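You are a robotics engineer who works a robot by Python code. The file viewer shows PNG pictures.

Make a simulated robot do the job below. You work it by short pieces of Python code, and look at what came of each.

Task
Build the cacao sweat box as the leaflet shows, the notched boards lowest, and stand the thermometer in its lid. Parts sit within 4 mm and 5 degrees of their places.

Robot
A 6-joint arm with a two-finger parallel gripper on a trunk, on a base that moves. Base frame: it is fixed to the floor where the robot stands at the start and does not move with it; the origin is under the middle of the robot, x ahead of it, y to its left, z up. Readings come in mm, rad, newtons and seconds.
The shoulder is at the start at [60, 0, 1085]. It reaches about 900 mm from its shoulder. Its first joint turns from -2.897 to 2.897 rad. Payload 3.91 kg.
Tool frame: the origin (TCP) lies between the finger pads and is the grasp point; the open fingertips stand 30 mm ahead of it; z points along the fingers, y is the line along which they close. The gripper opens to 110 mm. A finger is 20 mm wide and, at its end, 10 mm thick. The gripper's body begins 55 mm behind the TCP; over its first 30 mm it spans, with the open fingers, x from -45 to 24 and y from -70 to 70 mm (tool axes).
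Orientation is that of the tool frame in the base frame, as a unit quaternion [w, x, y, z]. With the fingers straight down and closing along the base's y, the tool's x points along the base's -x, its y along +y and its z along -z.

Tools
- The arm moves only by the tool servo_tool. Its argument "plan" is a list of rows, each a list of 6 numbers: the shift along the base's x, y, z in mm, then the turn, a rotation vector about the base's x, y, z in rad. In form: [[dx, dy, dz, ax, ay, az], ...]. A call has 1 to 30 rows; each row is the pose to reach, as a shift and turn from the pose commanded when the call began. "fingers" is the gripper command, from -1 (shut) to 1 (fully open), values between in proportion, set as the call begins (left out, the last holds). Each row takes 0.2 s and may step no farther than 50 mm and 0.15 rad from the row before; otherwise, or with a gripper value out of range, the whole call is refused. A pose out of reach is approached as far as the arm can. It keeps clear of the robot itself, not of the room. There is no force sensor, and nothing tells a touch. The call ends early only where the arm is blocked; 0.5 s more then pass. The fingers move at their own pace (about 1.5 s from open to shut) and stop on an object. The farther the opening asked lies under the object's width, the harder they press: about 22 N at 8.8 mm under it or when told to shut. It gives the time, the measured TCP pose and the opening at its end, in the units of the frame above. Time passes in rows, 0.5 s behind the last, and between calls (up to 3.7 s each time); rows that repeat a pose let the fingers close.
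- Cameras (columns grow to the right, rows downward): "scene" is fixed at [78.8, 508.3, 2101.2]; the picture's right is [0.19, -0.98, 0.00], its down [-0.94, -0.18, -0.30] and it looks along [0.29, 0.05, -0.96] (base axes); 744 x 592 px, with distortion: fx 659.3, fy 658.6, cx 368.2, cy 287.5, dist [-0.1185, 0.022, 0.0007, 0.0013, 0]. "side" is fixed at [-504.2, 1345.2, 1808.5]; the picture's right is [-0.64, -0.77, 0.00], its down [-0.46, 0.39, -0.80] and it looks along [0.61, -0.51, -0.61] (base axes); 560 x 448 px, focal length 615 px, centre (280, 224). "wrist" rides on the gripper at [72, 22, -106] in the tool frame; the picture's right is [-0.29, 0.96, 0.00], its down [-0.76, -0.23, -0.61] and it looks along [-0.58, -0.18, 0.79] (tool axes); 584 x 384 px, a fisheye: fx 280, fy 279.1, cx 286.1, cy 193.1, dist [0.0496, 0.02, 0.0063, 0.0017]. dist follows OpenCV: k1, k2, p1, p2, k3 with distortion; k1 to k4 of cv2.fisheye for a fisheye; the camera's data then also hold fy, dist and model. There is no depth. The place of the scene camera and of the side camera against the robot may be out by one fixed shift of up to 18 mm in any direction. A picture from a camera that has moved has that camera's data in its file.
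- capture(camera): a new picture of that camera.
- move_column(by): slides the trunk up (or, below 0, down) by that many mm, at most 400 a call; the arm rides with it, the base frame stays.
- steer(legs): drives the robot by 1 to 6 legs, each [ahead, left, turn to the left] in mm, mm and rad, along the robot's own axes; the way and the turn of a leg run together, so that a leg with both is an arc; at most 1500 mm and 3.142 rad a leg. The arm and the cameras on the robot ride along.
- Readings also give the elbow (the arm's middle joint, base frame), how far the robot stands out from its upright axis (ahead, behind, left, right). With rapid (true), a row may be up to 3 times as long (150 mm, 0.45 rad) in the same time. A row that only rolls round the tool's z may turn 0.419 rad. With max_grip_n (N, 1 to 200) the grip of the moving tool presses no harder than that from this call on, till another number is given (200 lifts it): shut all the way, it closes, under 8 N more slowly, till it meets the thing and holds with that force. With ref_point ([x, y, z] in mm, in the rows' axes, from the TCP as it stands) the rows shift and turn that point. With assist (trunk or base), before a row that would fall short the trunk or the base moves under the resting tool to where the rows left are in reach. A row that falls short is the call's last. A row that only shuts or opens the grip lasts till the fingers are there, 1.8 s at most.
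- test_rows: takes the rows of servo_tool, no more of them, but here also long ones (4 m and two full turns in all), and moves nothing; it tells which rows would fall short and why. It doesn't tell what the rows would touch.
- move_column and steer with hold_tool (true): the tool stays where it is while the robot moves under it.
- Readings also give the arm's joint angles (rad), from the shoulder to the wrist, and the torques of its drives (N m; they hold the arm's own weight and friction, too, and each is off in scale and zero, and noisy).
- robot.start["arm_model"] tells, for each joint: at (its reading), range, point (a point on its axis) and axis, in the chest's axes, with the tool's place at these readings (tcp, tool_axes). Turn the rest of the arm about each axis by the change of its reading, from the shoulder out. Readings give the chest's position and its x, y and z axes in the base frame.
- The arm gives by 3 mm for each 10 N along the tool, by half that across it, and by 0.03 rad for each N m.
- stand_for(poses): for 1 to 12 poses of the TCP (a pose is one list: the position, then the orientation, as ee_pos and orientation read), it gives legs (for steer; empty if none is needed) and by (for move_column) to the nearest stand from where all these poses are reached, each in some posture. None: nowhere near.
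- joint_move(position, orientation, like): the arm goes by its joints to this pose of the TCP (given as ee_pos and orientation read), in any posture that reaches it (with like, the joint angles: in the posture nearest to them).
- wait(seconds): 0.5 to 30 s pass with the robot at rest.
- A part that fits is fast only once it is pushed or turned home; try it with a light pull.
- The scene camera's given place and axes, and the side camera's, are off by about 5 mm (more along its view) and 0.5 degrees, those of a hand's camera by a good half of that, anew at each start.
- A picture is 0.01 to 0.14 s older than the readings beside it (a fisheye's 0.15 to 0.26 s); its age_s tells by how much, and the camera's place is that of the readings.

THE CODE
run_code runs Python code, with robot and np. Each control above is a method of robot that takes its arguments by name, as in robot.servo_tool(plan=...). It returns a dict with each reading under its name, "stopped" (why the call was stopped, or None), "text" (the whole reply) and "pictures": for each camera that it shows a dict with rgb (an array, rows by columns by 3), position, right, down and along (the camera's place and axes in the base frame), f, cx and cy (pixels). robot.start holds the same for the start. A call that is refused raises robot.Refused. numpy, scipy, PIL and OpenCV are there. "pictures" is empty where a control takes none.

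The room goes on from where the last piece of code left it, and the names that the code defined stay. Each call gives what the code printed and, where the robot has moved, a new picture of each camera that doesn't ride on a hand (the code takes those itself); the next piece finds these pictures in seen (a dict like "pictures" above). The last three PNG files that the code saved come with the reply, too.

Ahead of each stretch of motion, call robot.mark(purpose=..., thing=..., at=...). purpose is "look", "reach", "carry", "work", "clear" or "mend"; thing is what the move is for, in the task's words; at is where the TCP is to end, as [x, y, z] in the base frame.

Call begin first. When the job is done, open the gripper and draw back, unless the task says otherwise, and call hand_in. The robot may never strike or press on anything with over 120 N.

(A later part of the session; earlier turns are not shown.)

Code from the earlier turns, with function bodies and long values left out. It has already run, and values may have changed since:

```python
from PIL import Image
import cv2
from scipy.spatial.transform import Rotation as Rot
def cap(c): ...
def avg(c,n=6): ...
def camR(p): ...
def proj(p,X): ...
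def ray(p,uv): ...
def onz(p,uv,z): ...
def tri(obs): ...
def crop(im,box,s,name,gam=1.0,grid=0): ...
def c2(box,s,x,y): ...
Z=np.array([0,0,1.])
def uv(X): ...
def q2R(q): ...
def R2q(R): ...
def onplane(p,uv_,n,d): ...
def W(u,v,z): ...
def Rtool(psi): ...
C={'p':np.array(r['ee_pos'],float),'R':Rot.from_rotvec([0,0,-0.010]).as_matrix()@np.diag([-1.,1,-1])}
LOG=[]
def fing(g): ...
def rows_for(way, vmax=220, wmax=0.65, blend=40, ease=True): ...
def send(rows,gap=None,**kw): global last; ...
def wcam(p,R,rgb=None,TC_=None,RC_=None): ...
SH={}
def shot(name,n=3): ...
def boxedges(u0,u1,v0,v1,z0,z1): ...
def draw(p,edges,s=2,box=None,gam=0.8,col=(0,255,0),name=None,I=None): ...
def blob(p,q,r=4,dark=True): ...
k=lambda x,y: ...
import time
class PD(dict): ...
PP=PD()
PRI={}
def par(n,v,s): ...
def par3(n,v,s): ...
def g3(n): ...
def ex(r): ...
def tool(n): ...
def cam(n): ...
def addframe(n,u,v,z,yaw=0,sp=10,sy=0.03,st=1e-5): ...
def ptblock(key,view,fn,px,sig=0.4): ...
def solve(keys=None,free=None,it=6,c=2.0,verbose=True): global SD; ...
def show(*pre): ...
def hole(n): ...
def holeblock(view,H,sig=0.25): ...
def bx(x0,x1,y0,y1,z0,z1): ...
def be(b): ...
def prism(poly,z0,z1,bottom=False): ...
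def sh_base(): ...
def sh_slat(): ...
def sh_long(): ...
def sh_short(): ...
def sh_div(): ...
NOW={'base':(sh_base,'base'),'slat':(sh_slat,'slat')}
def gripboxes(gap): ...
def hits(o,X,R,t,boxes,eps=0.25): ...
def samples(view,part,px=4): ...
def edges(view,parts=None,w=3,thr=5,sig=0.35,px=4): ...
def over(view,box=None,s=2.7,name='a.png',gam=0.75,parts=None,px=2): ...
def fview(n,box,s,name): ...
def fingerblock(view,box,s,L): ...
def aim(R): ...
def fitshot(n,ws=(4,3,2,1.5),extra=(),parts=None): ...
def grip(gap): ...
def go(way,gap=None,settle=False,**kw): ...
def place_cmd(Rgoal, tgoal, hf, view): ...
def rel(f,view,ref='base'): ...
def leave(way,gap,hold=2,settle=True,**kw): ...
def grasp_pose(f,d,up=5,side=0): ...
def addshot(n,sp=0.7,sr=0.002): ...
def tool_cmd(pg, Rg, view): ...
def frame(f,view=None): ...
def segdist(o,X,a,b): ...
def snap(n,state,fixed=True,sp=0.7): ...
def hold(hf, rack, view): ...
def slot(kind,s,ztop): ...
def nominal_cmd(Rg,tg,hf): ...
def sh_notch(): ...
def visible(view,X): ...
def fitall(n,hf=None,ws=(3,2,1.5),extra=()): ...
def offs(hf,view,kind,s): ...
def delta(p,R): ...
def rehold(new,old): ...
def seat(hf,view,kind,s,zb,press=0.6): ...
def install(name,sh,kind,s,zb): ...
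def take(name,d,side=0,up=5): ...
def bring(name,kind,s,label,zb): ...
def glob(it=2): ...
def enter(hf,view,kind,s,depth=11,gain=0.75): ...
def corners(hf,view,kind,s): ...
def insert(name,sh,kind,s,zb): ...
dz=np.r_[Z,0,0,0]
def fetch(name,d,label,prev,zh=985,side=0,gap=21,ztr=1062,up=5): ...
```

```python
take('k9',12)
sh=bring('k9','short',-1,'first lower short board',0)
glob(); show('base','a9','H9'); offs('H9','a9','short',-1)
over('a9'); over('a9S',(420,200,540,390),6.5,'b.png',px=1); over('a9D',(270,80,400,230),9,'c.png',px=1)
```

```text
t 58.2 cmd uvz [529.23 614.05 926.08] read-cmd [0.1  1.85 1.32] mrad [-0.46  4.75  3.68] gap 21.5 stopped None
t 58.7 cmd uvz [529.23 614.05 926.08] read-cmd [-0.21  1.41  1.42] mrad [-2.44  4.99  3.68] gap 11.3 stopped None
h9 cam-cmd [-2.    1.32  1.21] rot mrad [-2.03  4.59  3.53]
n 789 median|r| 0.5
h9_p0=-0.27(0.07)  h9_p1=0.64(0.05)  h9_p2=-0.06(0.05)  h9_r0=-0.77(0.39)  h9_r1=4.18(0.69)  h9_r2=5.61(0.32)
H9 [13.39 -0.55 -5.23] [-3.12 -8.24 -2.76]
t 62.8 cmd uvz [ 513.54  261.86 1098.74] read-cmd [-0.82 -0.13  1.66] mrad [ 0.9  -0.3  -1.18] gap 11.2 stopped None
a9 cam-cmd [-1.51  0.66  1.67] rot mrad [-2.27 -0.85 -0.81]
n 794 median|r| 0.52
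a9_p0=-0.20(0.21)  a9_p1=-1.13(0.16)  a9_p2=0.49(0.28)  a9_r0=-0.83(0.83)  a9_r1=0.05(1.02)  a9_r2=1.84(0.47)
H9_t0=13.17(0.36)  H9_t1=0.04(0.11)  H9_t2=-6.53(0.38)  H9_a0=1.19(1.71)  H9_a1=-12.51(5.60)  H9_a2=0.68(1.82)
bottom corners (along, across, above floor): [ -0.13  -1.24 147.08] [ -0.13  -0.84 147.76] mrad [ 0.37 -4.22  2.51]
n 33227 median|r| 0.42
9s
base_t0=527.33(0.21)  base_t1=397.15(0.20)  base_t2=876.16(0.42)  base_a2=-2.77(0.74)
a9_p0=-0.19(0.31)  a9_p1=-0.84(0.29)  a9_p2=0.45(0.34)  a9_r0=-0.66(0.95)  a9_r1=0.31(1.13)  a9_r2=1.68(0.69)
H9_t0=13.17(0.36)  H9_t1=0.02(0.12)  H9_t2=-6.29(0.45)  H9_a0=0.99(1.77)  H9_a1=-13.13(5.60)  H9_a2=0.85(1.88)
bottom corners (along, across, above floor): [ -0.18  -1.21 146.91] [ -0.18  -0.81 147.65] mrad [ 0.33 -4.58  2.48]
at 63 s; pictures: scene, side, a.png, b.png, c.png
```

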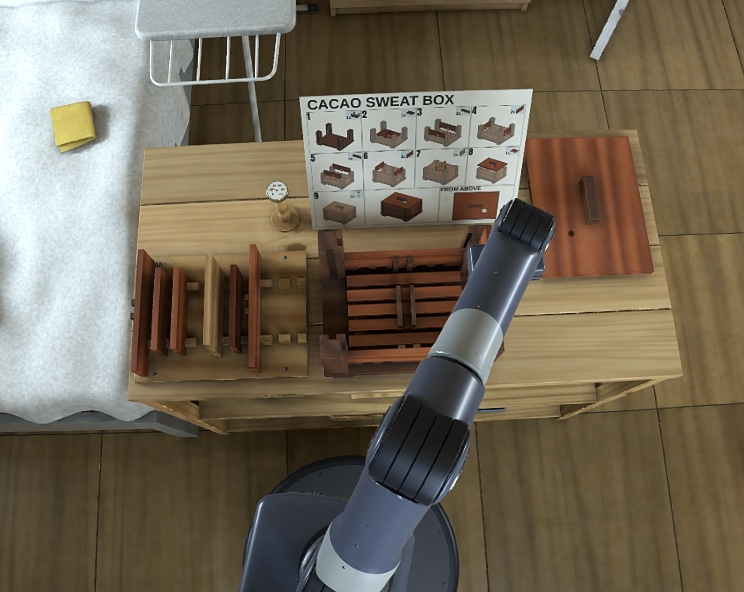

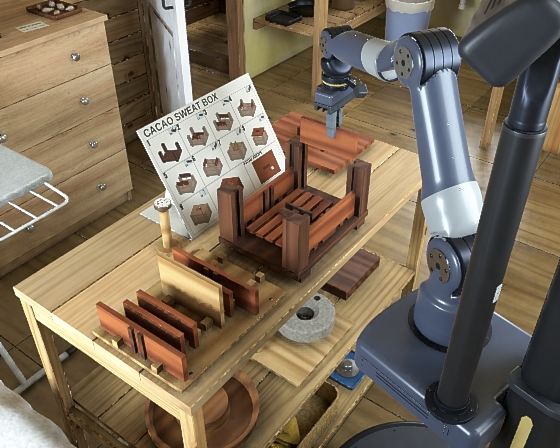

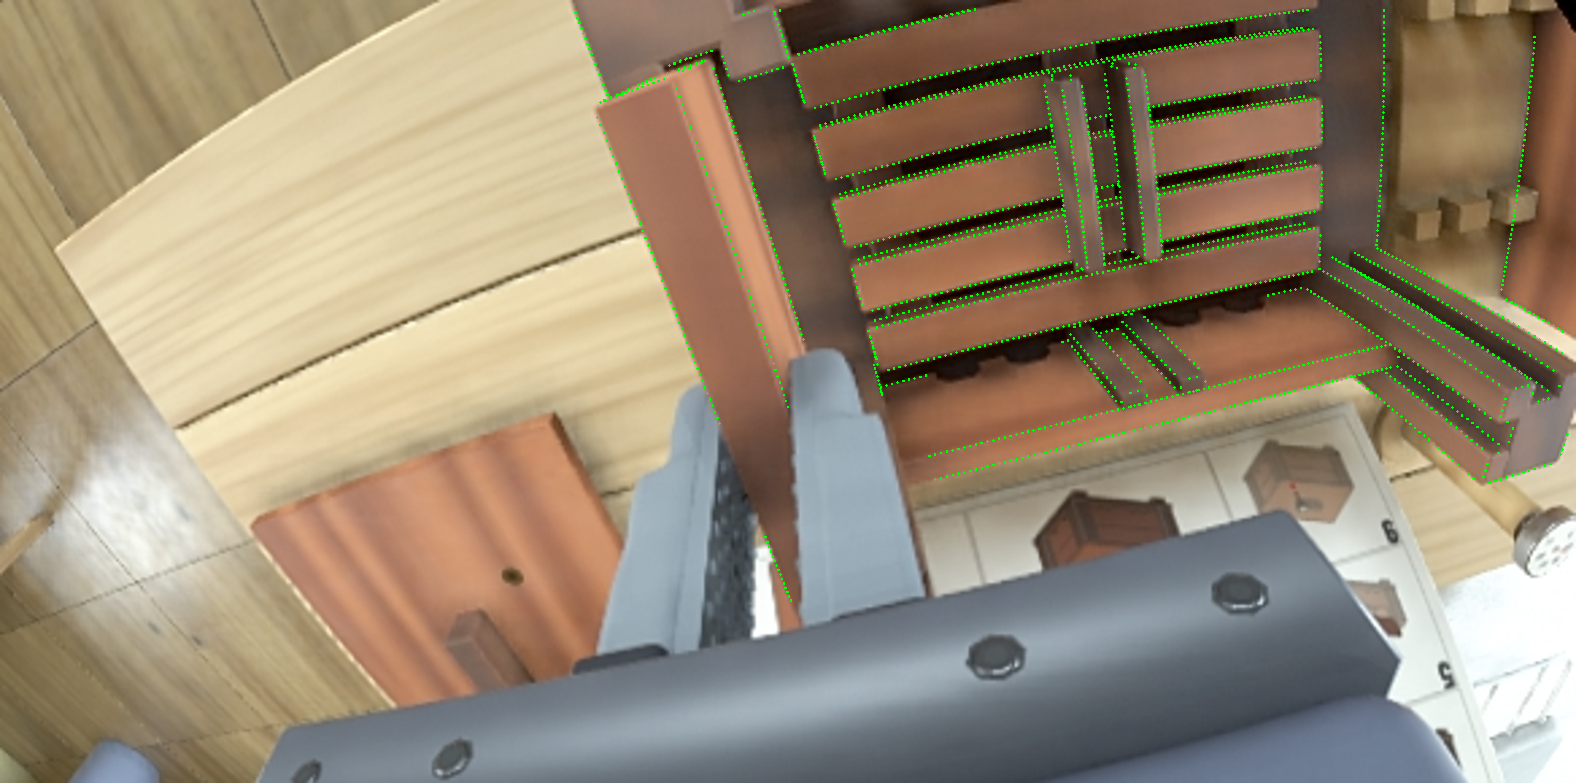

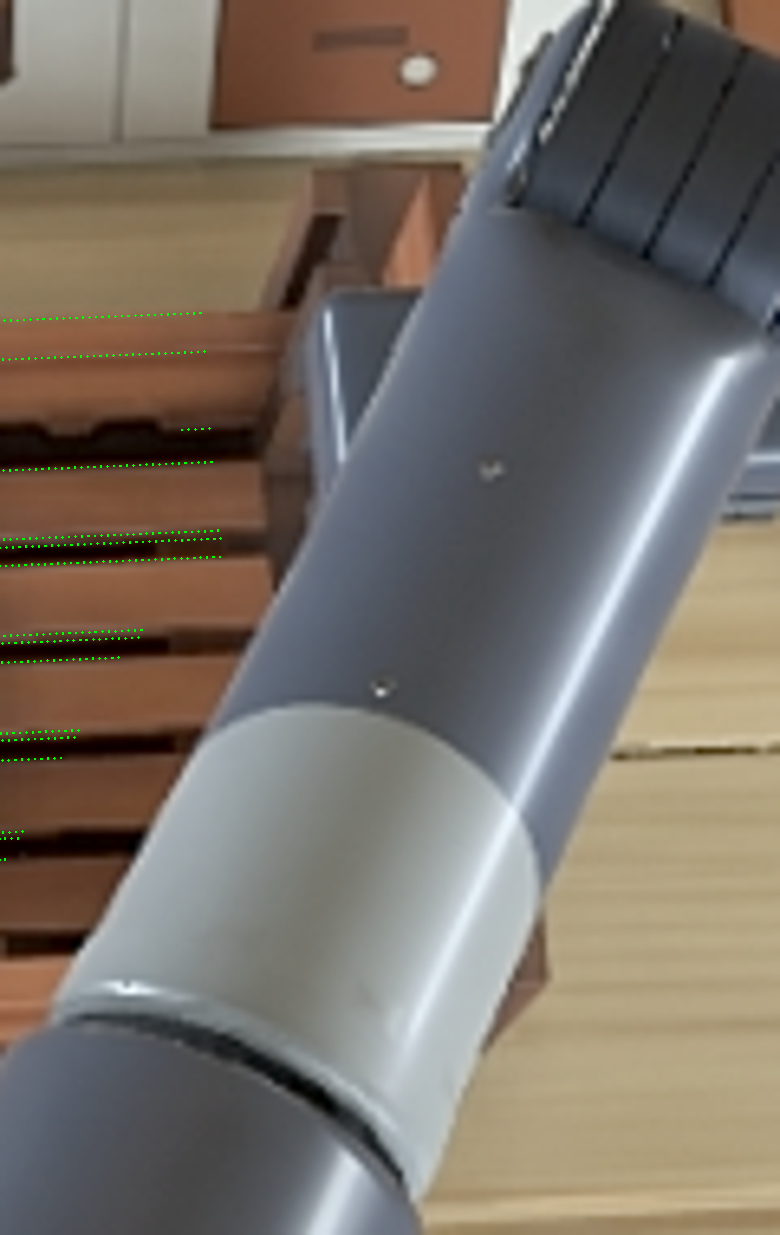

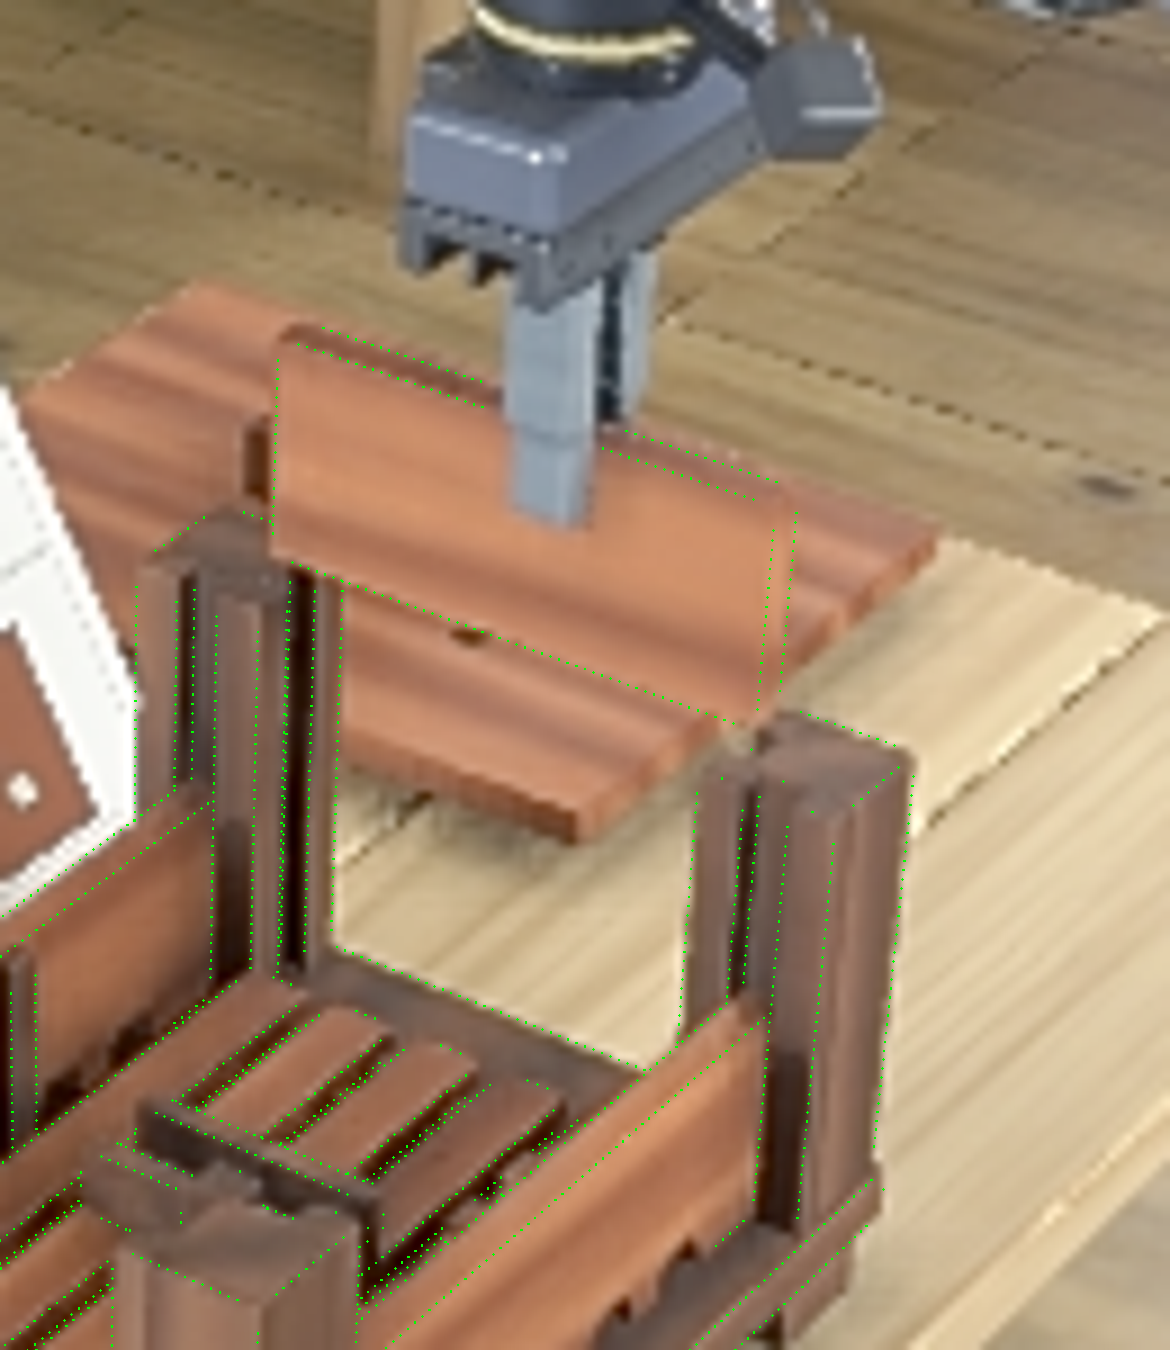

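```python
def insert(name,sh,kind,s,zb,press=1.5):
    i=name[1:]; enter('H'+i,'a'+i,kind,s)
    rehold('I'+i,'H'+i); snap('i'+i,dict(NOW,**{name:(sh,'I'+i)})); fitall('i'+i,'I'+i); offs('I'+i,'i'+i,kind,s)
    c=corners('I'+i,'i'+i,kind,s)
    if not (c[:,2].max()<PP['BH']-7 and abs(PP['i%s_p2'%i])<2.5): over('i'+i); raise RuntimeError('not entered')
    seat('I'+i,'i'+i,kind,s,zb,press=press)
    rehold('J'+i,'I'+i); snap('j'+i,dict(NOW,**{name:(sh,'J'+i)})); fitall('j'+i,'J'+i); offs('J'+i,'j'+i,kind,s)
    print([l['r']['joint torques'] for l in LOG[-3:]]); over('j'+i)
insert('k9',sh,'short',-1,0)
```

```text
correction [ 0.31  0.8  -3.07] [-0.19  2.29 -1.86]
t 64.5 cmd uvz [ 513.85  262.66 1080.68] read-cmd [0.45 0.56 0.22] mrad [ 1.09 -2.59  0.68] gap 11.2 stopped None
i9 cam-cmd [-2.55 -0.9   1.08] rot mrad [-0.2  -3.13  2.53]
n 839 median|r| 0.52
i9_p0=-0.17(0.19)  i9_p1=0.37(0.14)  i9_p2=0.56(0.27)  i9_r0=-2.33(0.80)  i9_r1=-2.70(0.99)  i9_r2=3.24(0.45)
I9_t0=12.93(0.60)  I9_t1=-0.02(0.13)  I9_t2=-6.43(0.45)  I9_a0=1.65(1.81)  I9_a1=-18.36(7.56)  I9_a2=2.27(2.07)
bottom corners (along, across, above floor): [  0.34   0.57 128.35] [  0.33   1.15 130.05] mrad [ -0.86 -10.53   3.6 ]
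to go [   0.46   -0.88 -130.56] [ 0.89 10.53 -3.6 ]
t 66.6 cmd uvz [514.12 262.13 950.11] read-cmd [0.67 0.14 3.09] mrad [ 1.27 -2.95  2.83] gap 11.2 stopped None
j9 cam-cmd [-3.11  0.56  3.68] rot mrad [-0.99 -1.23  5.11]
n 877 median|r| 0.48
j9_p0=-0.14(0.03)  j9_p1=0.18(0.03)  j9_p2=1.79(0.06)  j9_r0=-0.83(0.45)  j9_r1=-1.61(0.37)  j9_r2=5.68(0.34)
J9_t0=12.94(1.00)  J9_t1=-0.10(0.14)  J9_t2=-5.57(0.82)  J9_a0=5.81(2.15)  J9_a1=-14.31(18.13)  J9_a2=3.20(2.60)
bottom corners (along, across, above floor): [-0.19  0.13  0.7 ] [-0.2   0.9   0.55] mrad [5.3  0.93 4.77]
[[0.49, -20.64, 0.91, -8.17, 0.12, 0.03, -0.02], [0.88, -19.78, 0.31, -8.73, 0.29, 0.21, -0.08], [0.52, -19.37, 0.54, -5.84, 0.24, -0.18, -0.05]]
at 67 s; pictures: scene, side, a.png
```

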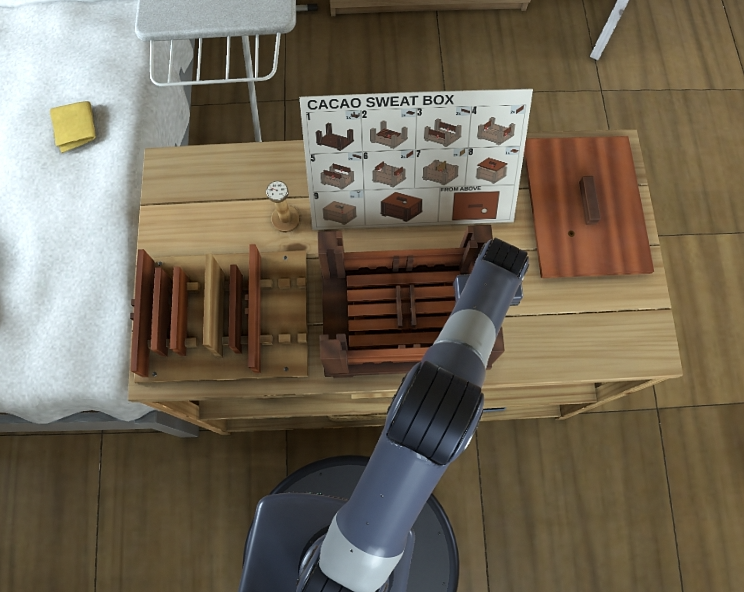

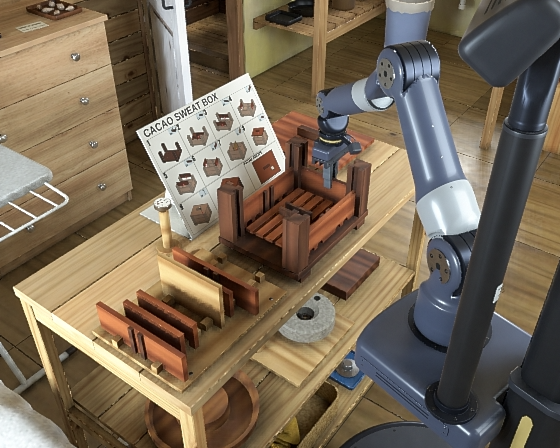

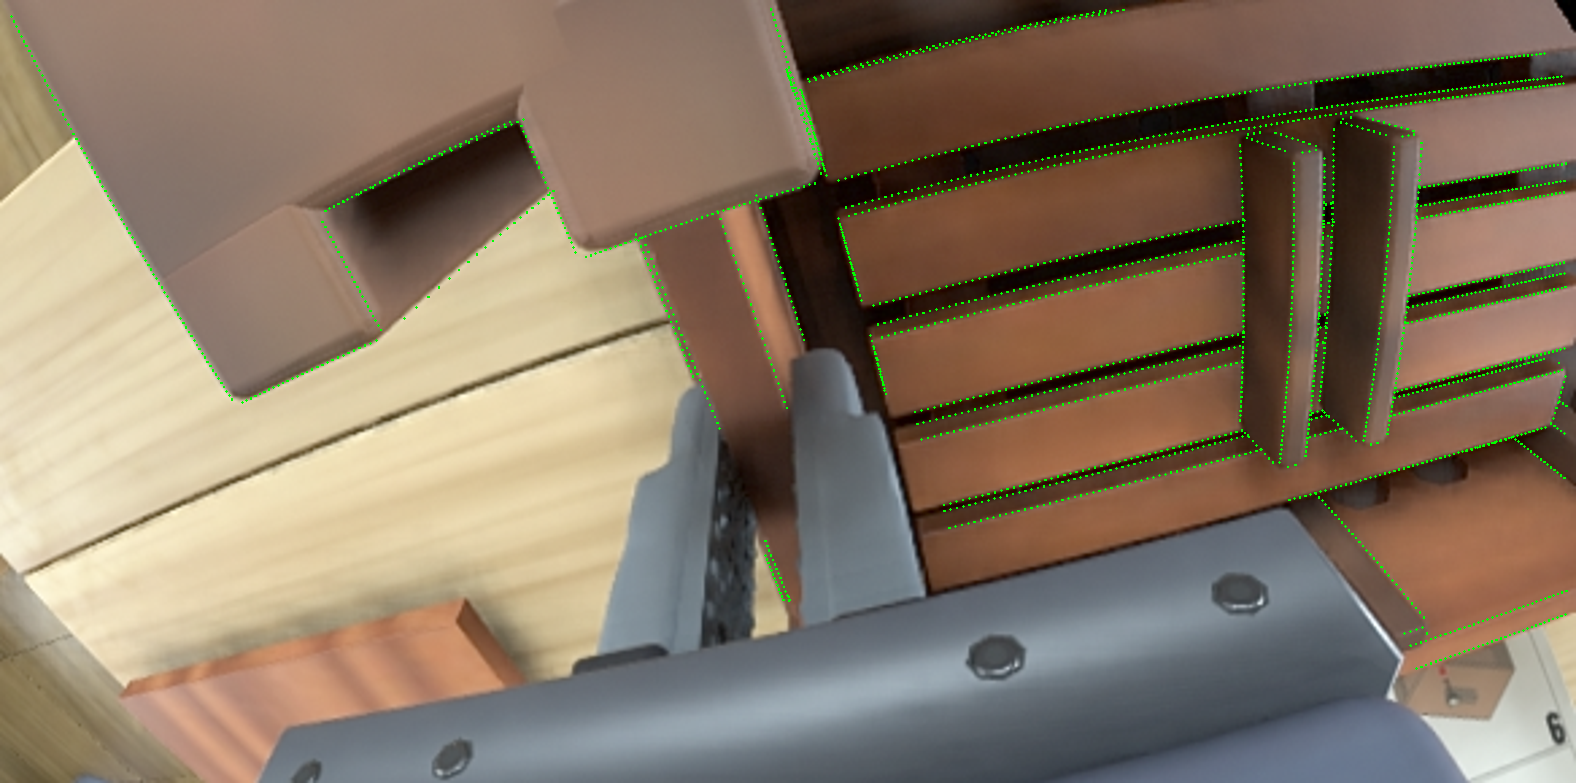

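```python
install('k9',sh_short,'short',-1,0)
fetch('k6',12,'second lower short board','k9',zh=1008,side=-0.8,gap=20)
```

```text
t 72.0 cmd uvz [ 530.67  724.29 1008.  ] read-cmd [1.99 0.43 0.4 ] mrad [-4.21 -1.52  0.77] gap 20.5 stopped None
g6 cam-cmd [-0.7   1.19  1.4 ] rot mrad [-3.61  1.71 -0.97]
n 1225 median|r| 0.5
g6_p0=1.67(0.13)  g6_p1=1.28(0.05)  g6_p2=0.64(0.06)  g6_r0=-3.88(0.30)  g6_r1=0.62(0.92)  g6_r2=1.37(0.33)
Bk9_t0=-0.00(1.20)  Bk9_t1=-134.89(0.33)  Bk9_t2=70.32(0.60)  Bk9_a0=5.40(5.62)  Bk9_a1=-1.97(8.94)  Bk9_a2=-0.28(5.33)
tool vs grasp [ 1.67  1.28 82.66] [-3.88  0.62  1.37]
at 72 s; pictures: scene, side, a.png
```

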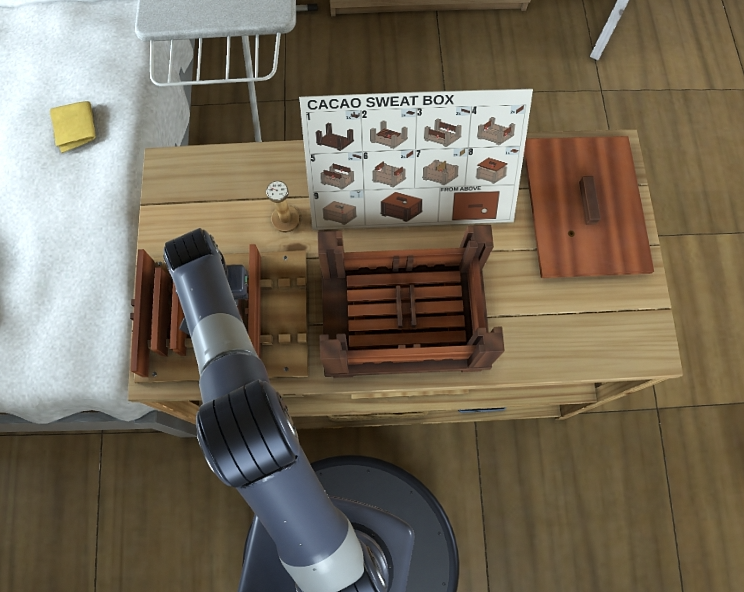

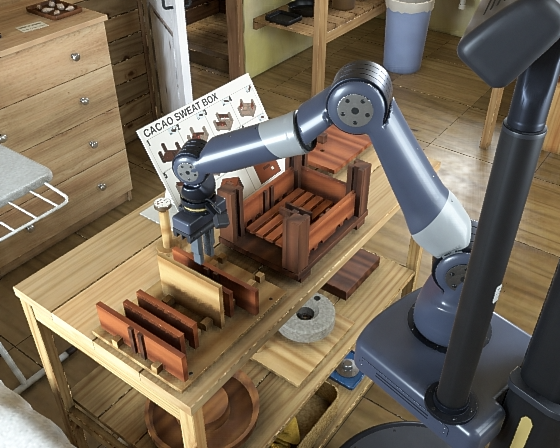

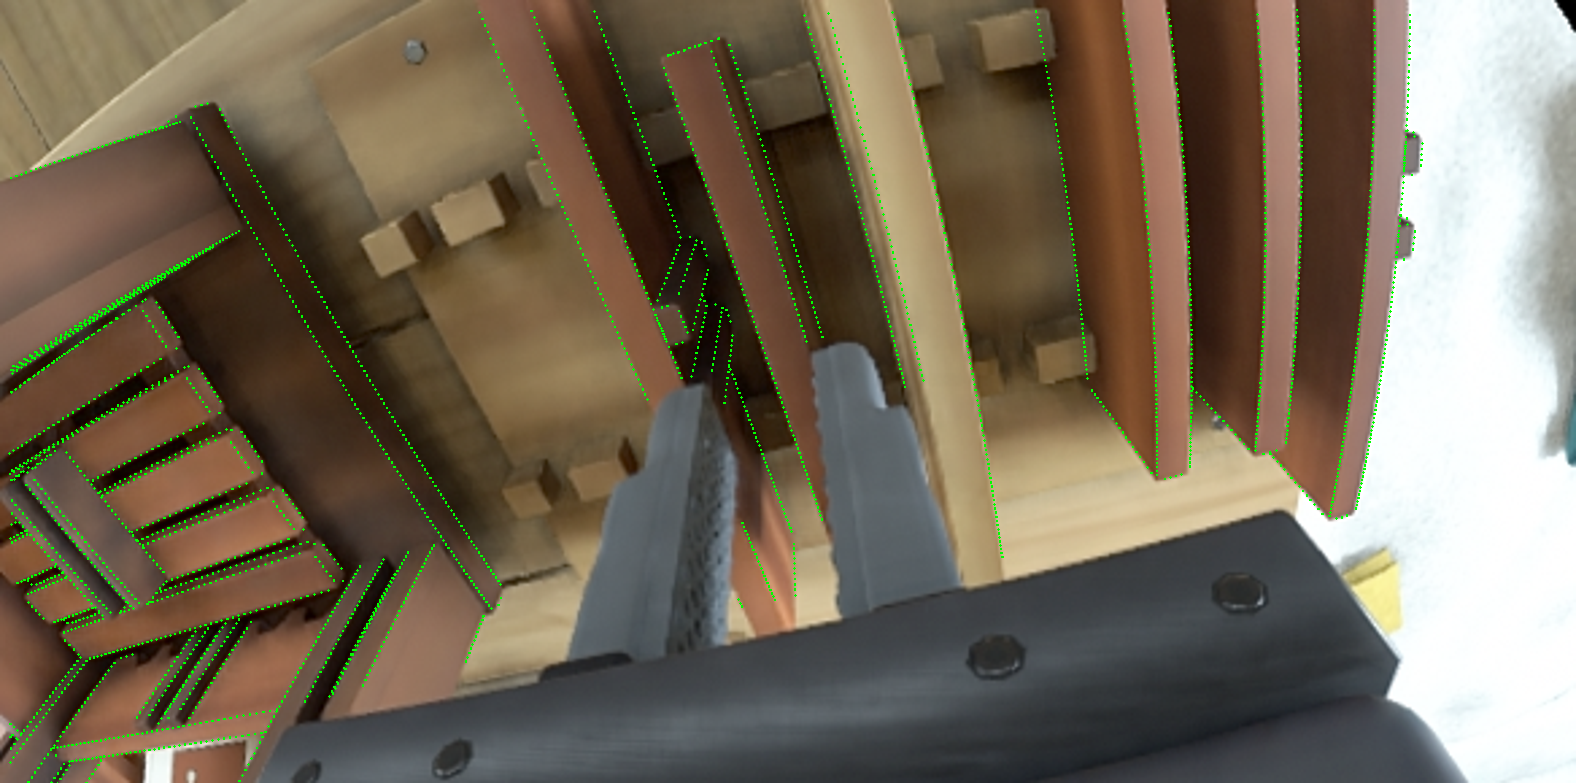

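```python
take('k6',12,side=-0.2,up=8)
sh=bring('k6','short',1,'second lower short board',0)
over('a6'); over('a6D',(195,110,330,250),9,'c.png',px=1)
```

```text
t 73.6 cmd uvz [529.   723.61 928.34] read-cmd [-0.64 -0.15  1.36] mrad [-1.66  2.38  2.15] gap 20.5 stopped None
t 74.4 cmd uvz [529.   723.61 928.34] read-cmd [-0.86  0.21  1.56] mrad [0.33 2.14 2.15] gap 11.5 stopped None
h6 cam-cmd [-2.24  0.17  2.52] rot mrad [1.07 2.63 2.44]
n 830 median|r| 0.58
h6_p0=-0.35(0.12)  h6_p1=-0.27(0.03)  h6_p2=1.02(0.04)  h6_r0=0.59(0.23)  h6_r1=3.58(0.61)  h6_r2=2.18(0.38)
H6 [14.04  1.7  -8.34] [ 0.68 -5.58 -0.79]
t 77.3 cmd uvz [ 513.71  532.28 1102.11] read-cmd [ 0.51 -0.96  0.89] mrad [-3.75 -3.13  1.  ] gap 11.5 stopped None
a6 cam-cmd [-2.01  0.02  1.79] rot mrad [-3.47 -1.26 -0.33]
n 1084 median|r| 0.45
a6_p0=0.45(0.15)  a6_p1=-0.64(0.14)  a6_p2=0.25(0.09)  a6_r0=-2.55(0.39)  a6_r1=-1.61(0.77)  a6_r2=1.35(0.36)
H6_t0=13.85(0.28)  H6_t1=-0.04(0.12)  H6_t2=-8.70(0.40)  H6_a0=6.87(1.91)  H6_a1=-5.10(5.21)  H6_a2=2.81(1.85)
bottom corners (along, across, above floor): [  0.35  -0.71 148.  ] [  0.35  -0.05 148.18] mrad [ 4.33 -1.13  4.14]
at 77 s; pictures: scene, side, a.png, c.png
```

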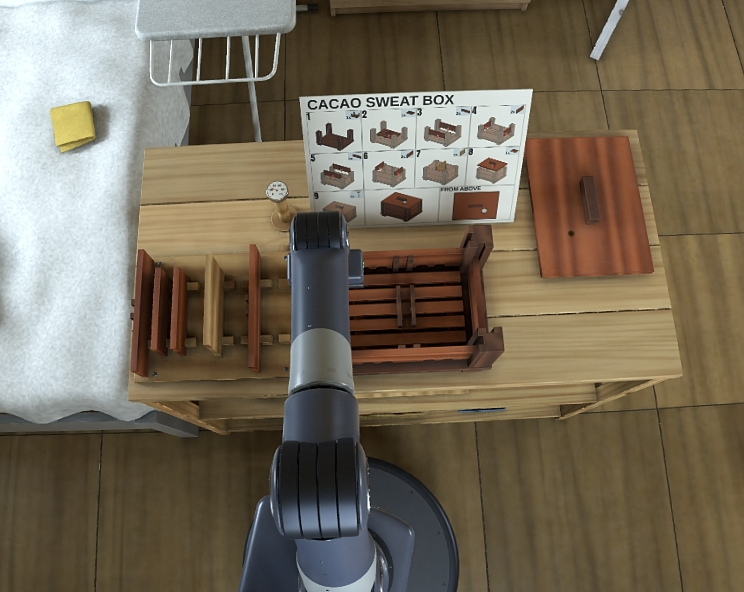

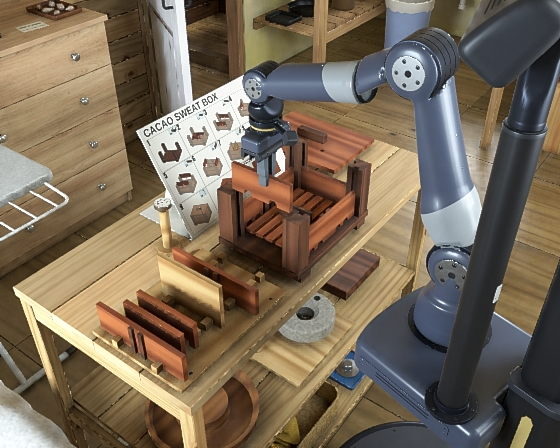

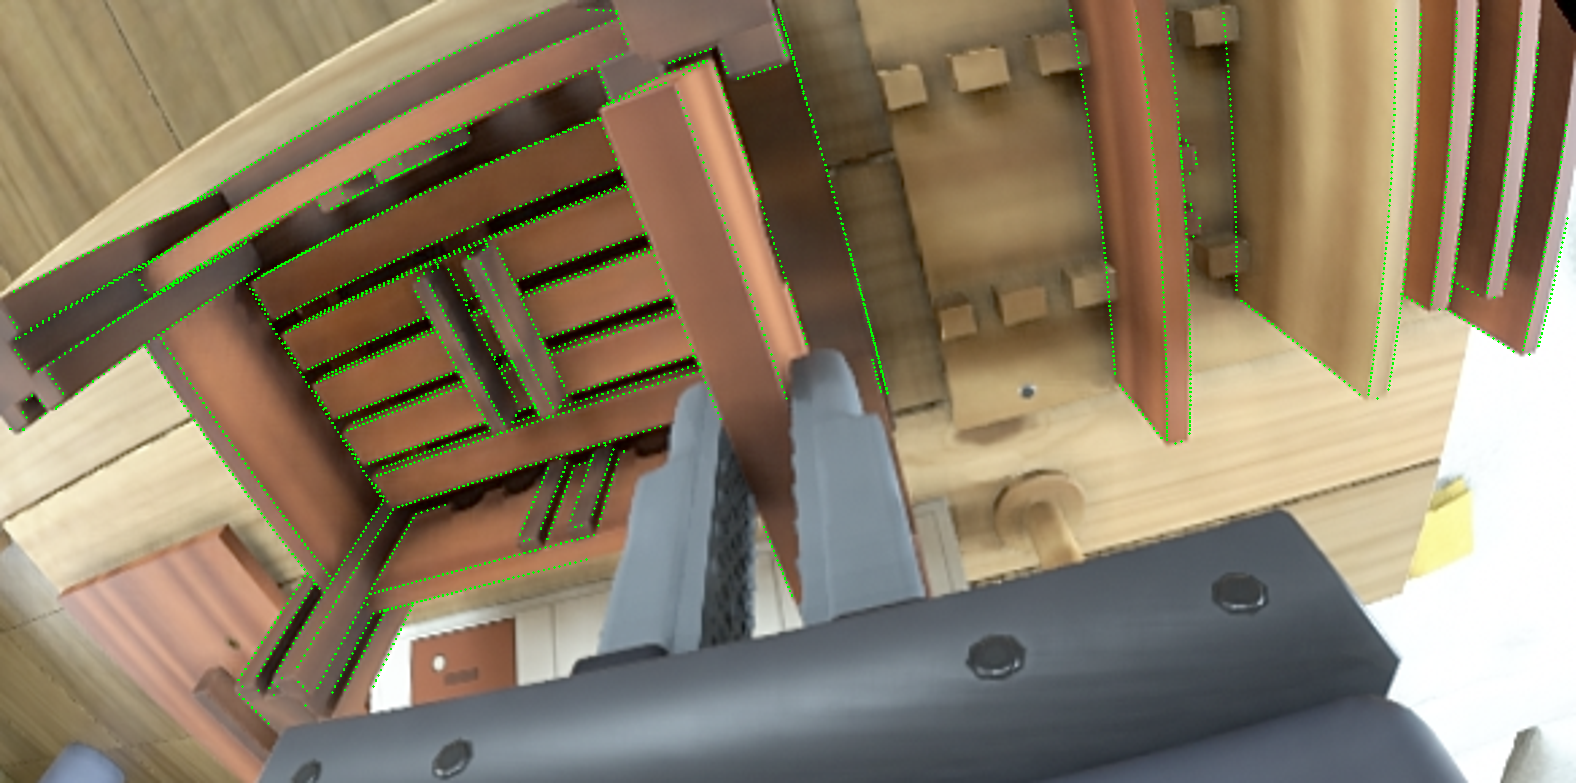

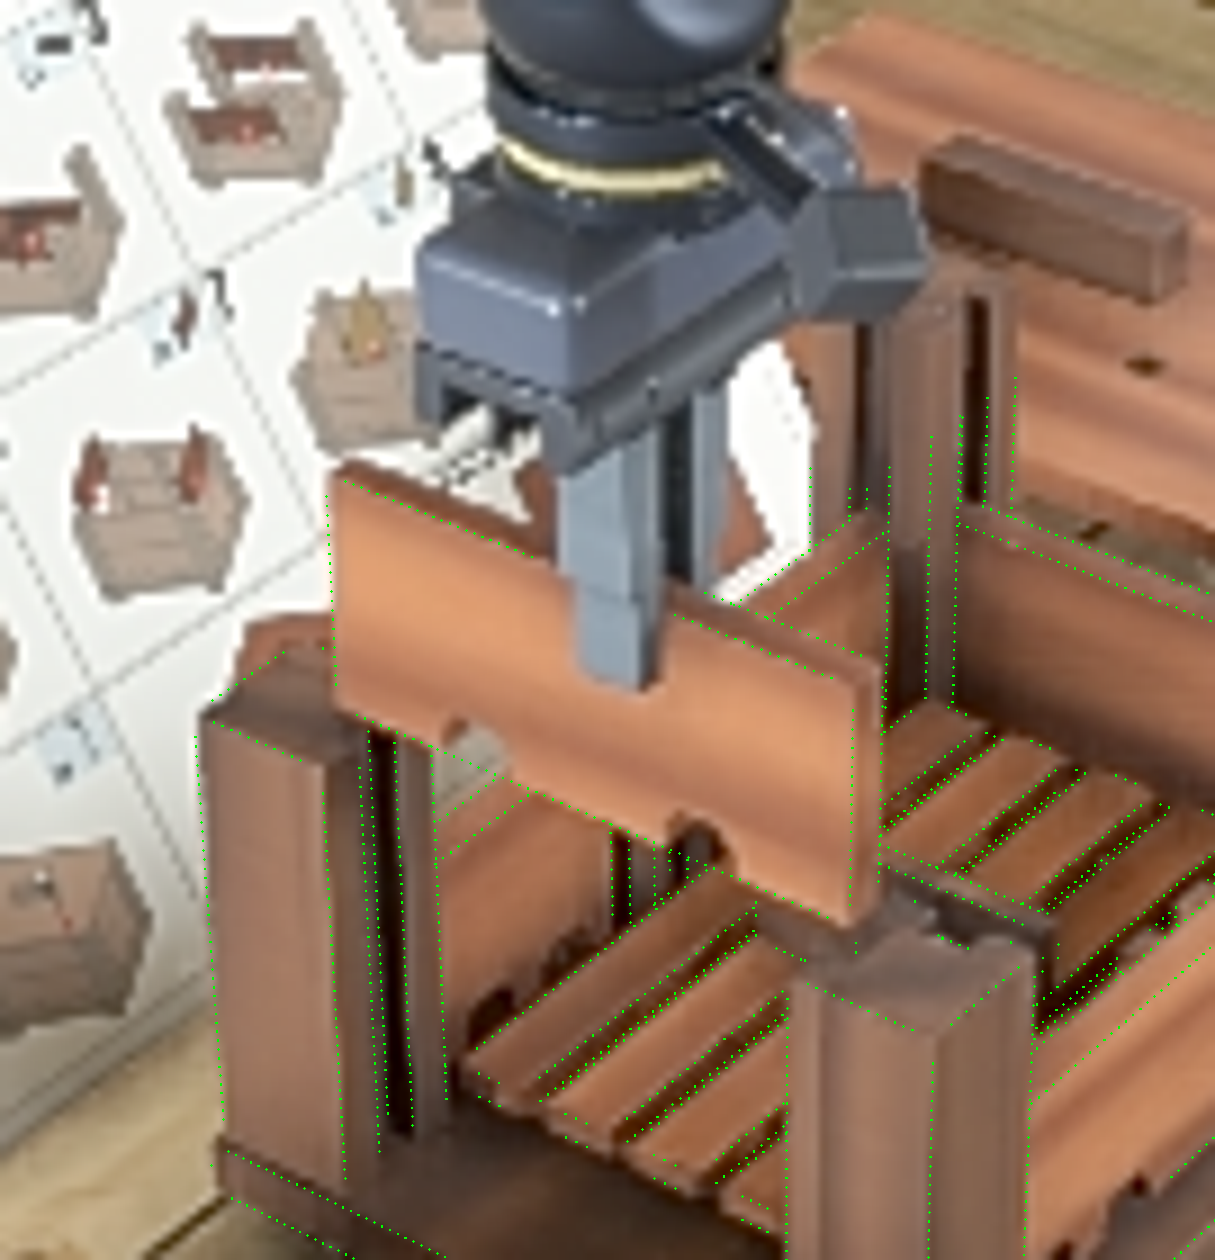

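```python
def rect(view,o,ex_,ey_,w,h,s,gam=0.6):
    c=cam(view); xx,yy=np.meshgrid(np.arange(0,w,1/s),np.arange(0,h,1/s)); X=o+xx.reshape(-1,1)*ex_+yy.reshape(-1,1)*ey_
    q=proj(c,X).astype(np.float32); im=cv2.remap(c['rgb'],q[:,0].reshape(xx.shape),q[:,1].reshape(xx.shape),cv2.INTER_CUBIC)
    return (255*(im/255.)**gam).astype(np.uint8)
rows=[]
for kk in('k3','k2','k7','k1'):
    R,t=frame(kk); row=[]
    for view in('g6','h6','g4','a6S','g9S','a6D'):
        sd=np.sign((cam(view)['position']-t)@R[:,1]); row.append(rect(view,t-R[:,0]*130+R[:,1]*6*sd+Z*5,R[:,0],-Z,260,90,2,0.5))
    rows.append(np.hstack(row[:3])); rows.append(np.hstack(row[3:]))
Image.fromarray(np.vstack(rows)).save('a.png')
TL,TR,BLf=[tri([(cam('S0'),a),(cam('D0'),b)])[0] for a,b in [((299,96.5),(136,131)),((532.3,88.5),(247.5,73)),((311.5,229),(191,239))]]
e1=(TR-TL)/np.linalg.norm(TR-TL); e2=(BLf-TL)/np.linalg.norm(BLf-TL)
Image.fromarray(rect('a8',TL,e1,e2,420,300,3.6,1.2)).save('b.png')
Image.fromarray(rect('j8',TL,e1,e2,420,300,3.6,1.2)).save('c.png')
```

```text
at 77 s; pictures: a.png, b.png, c.png
```

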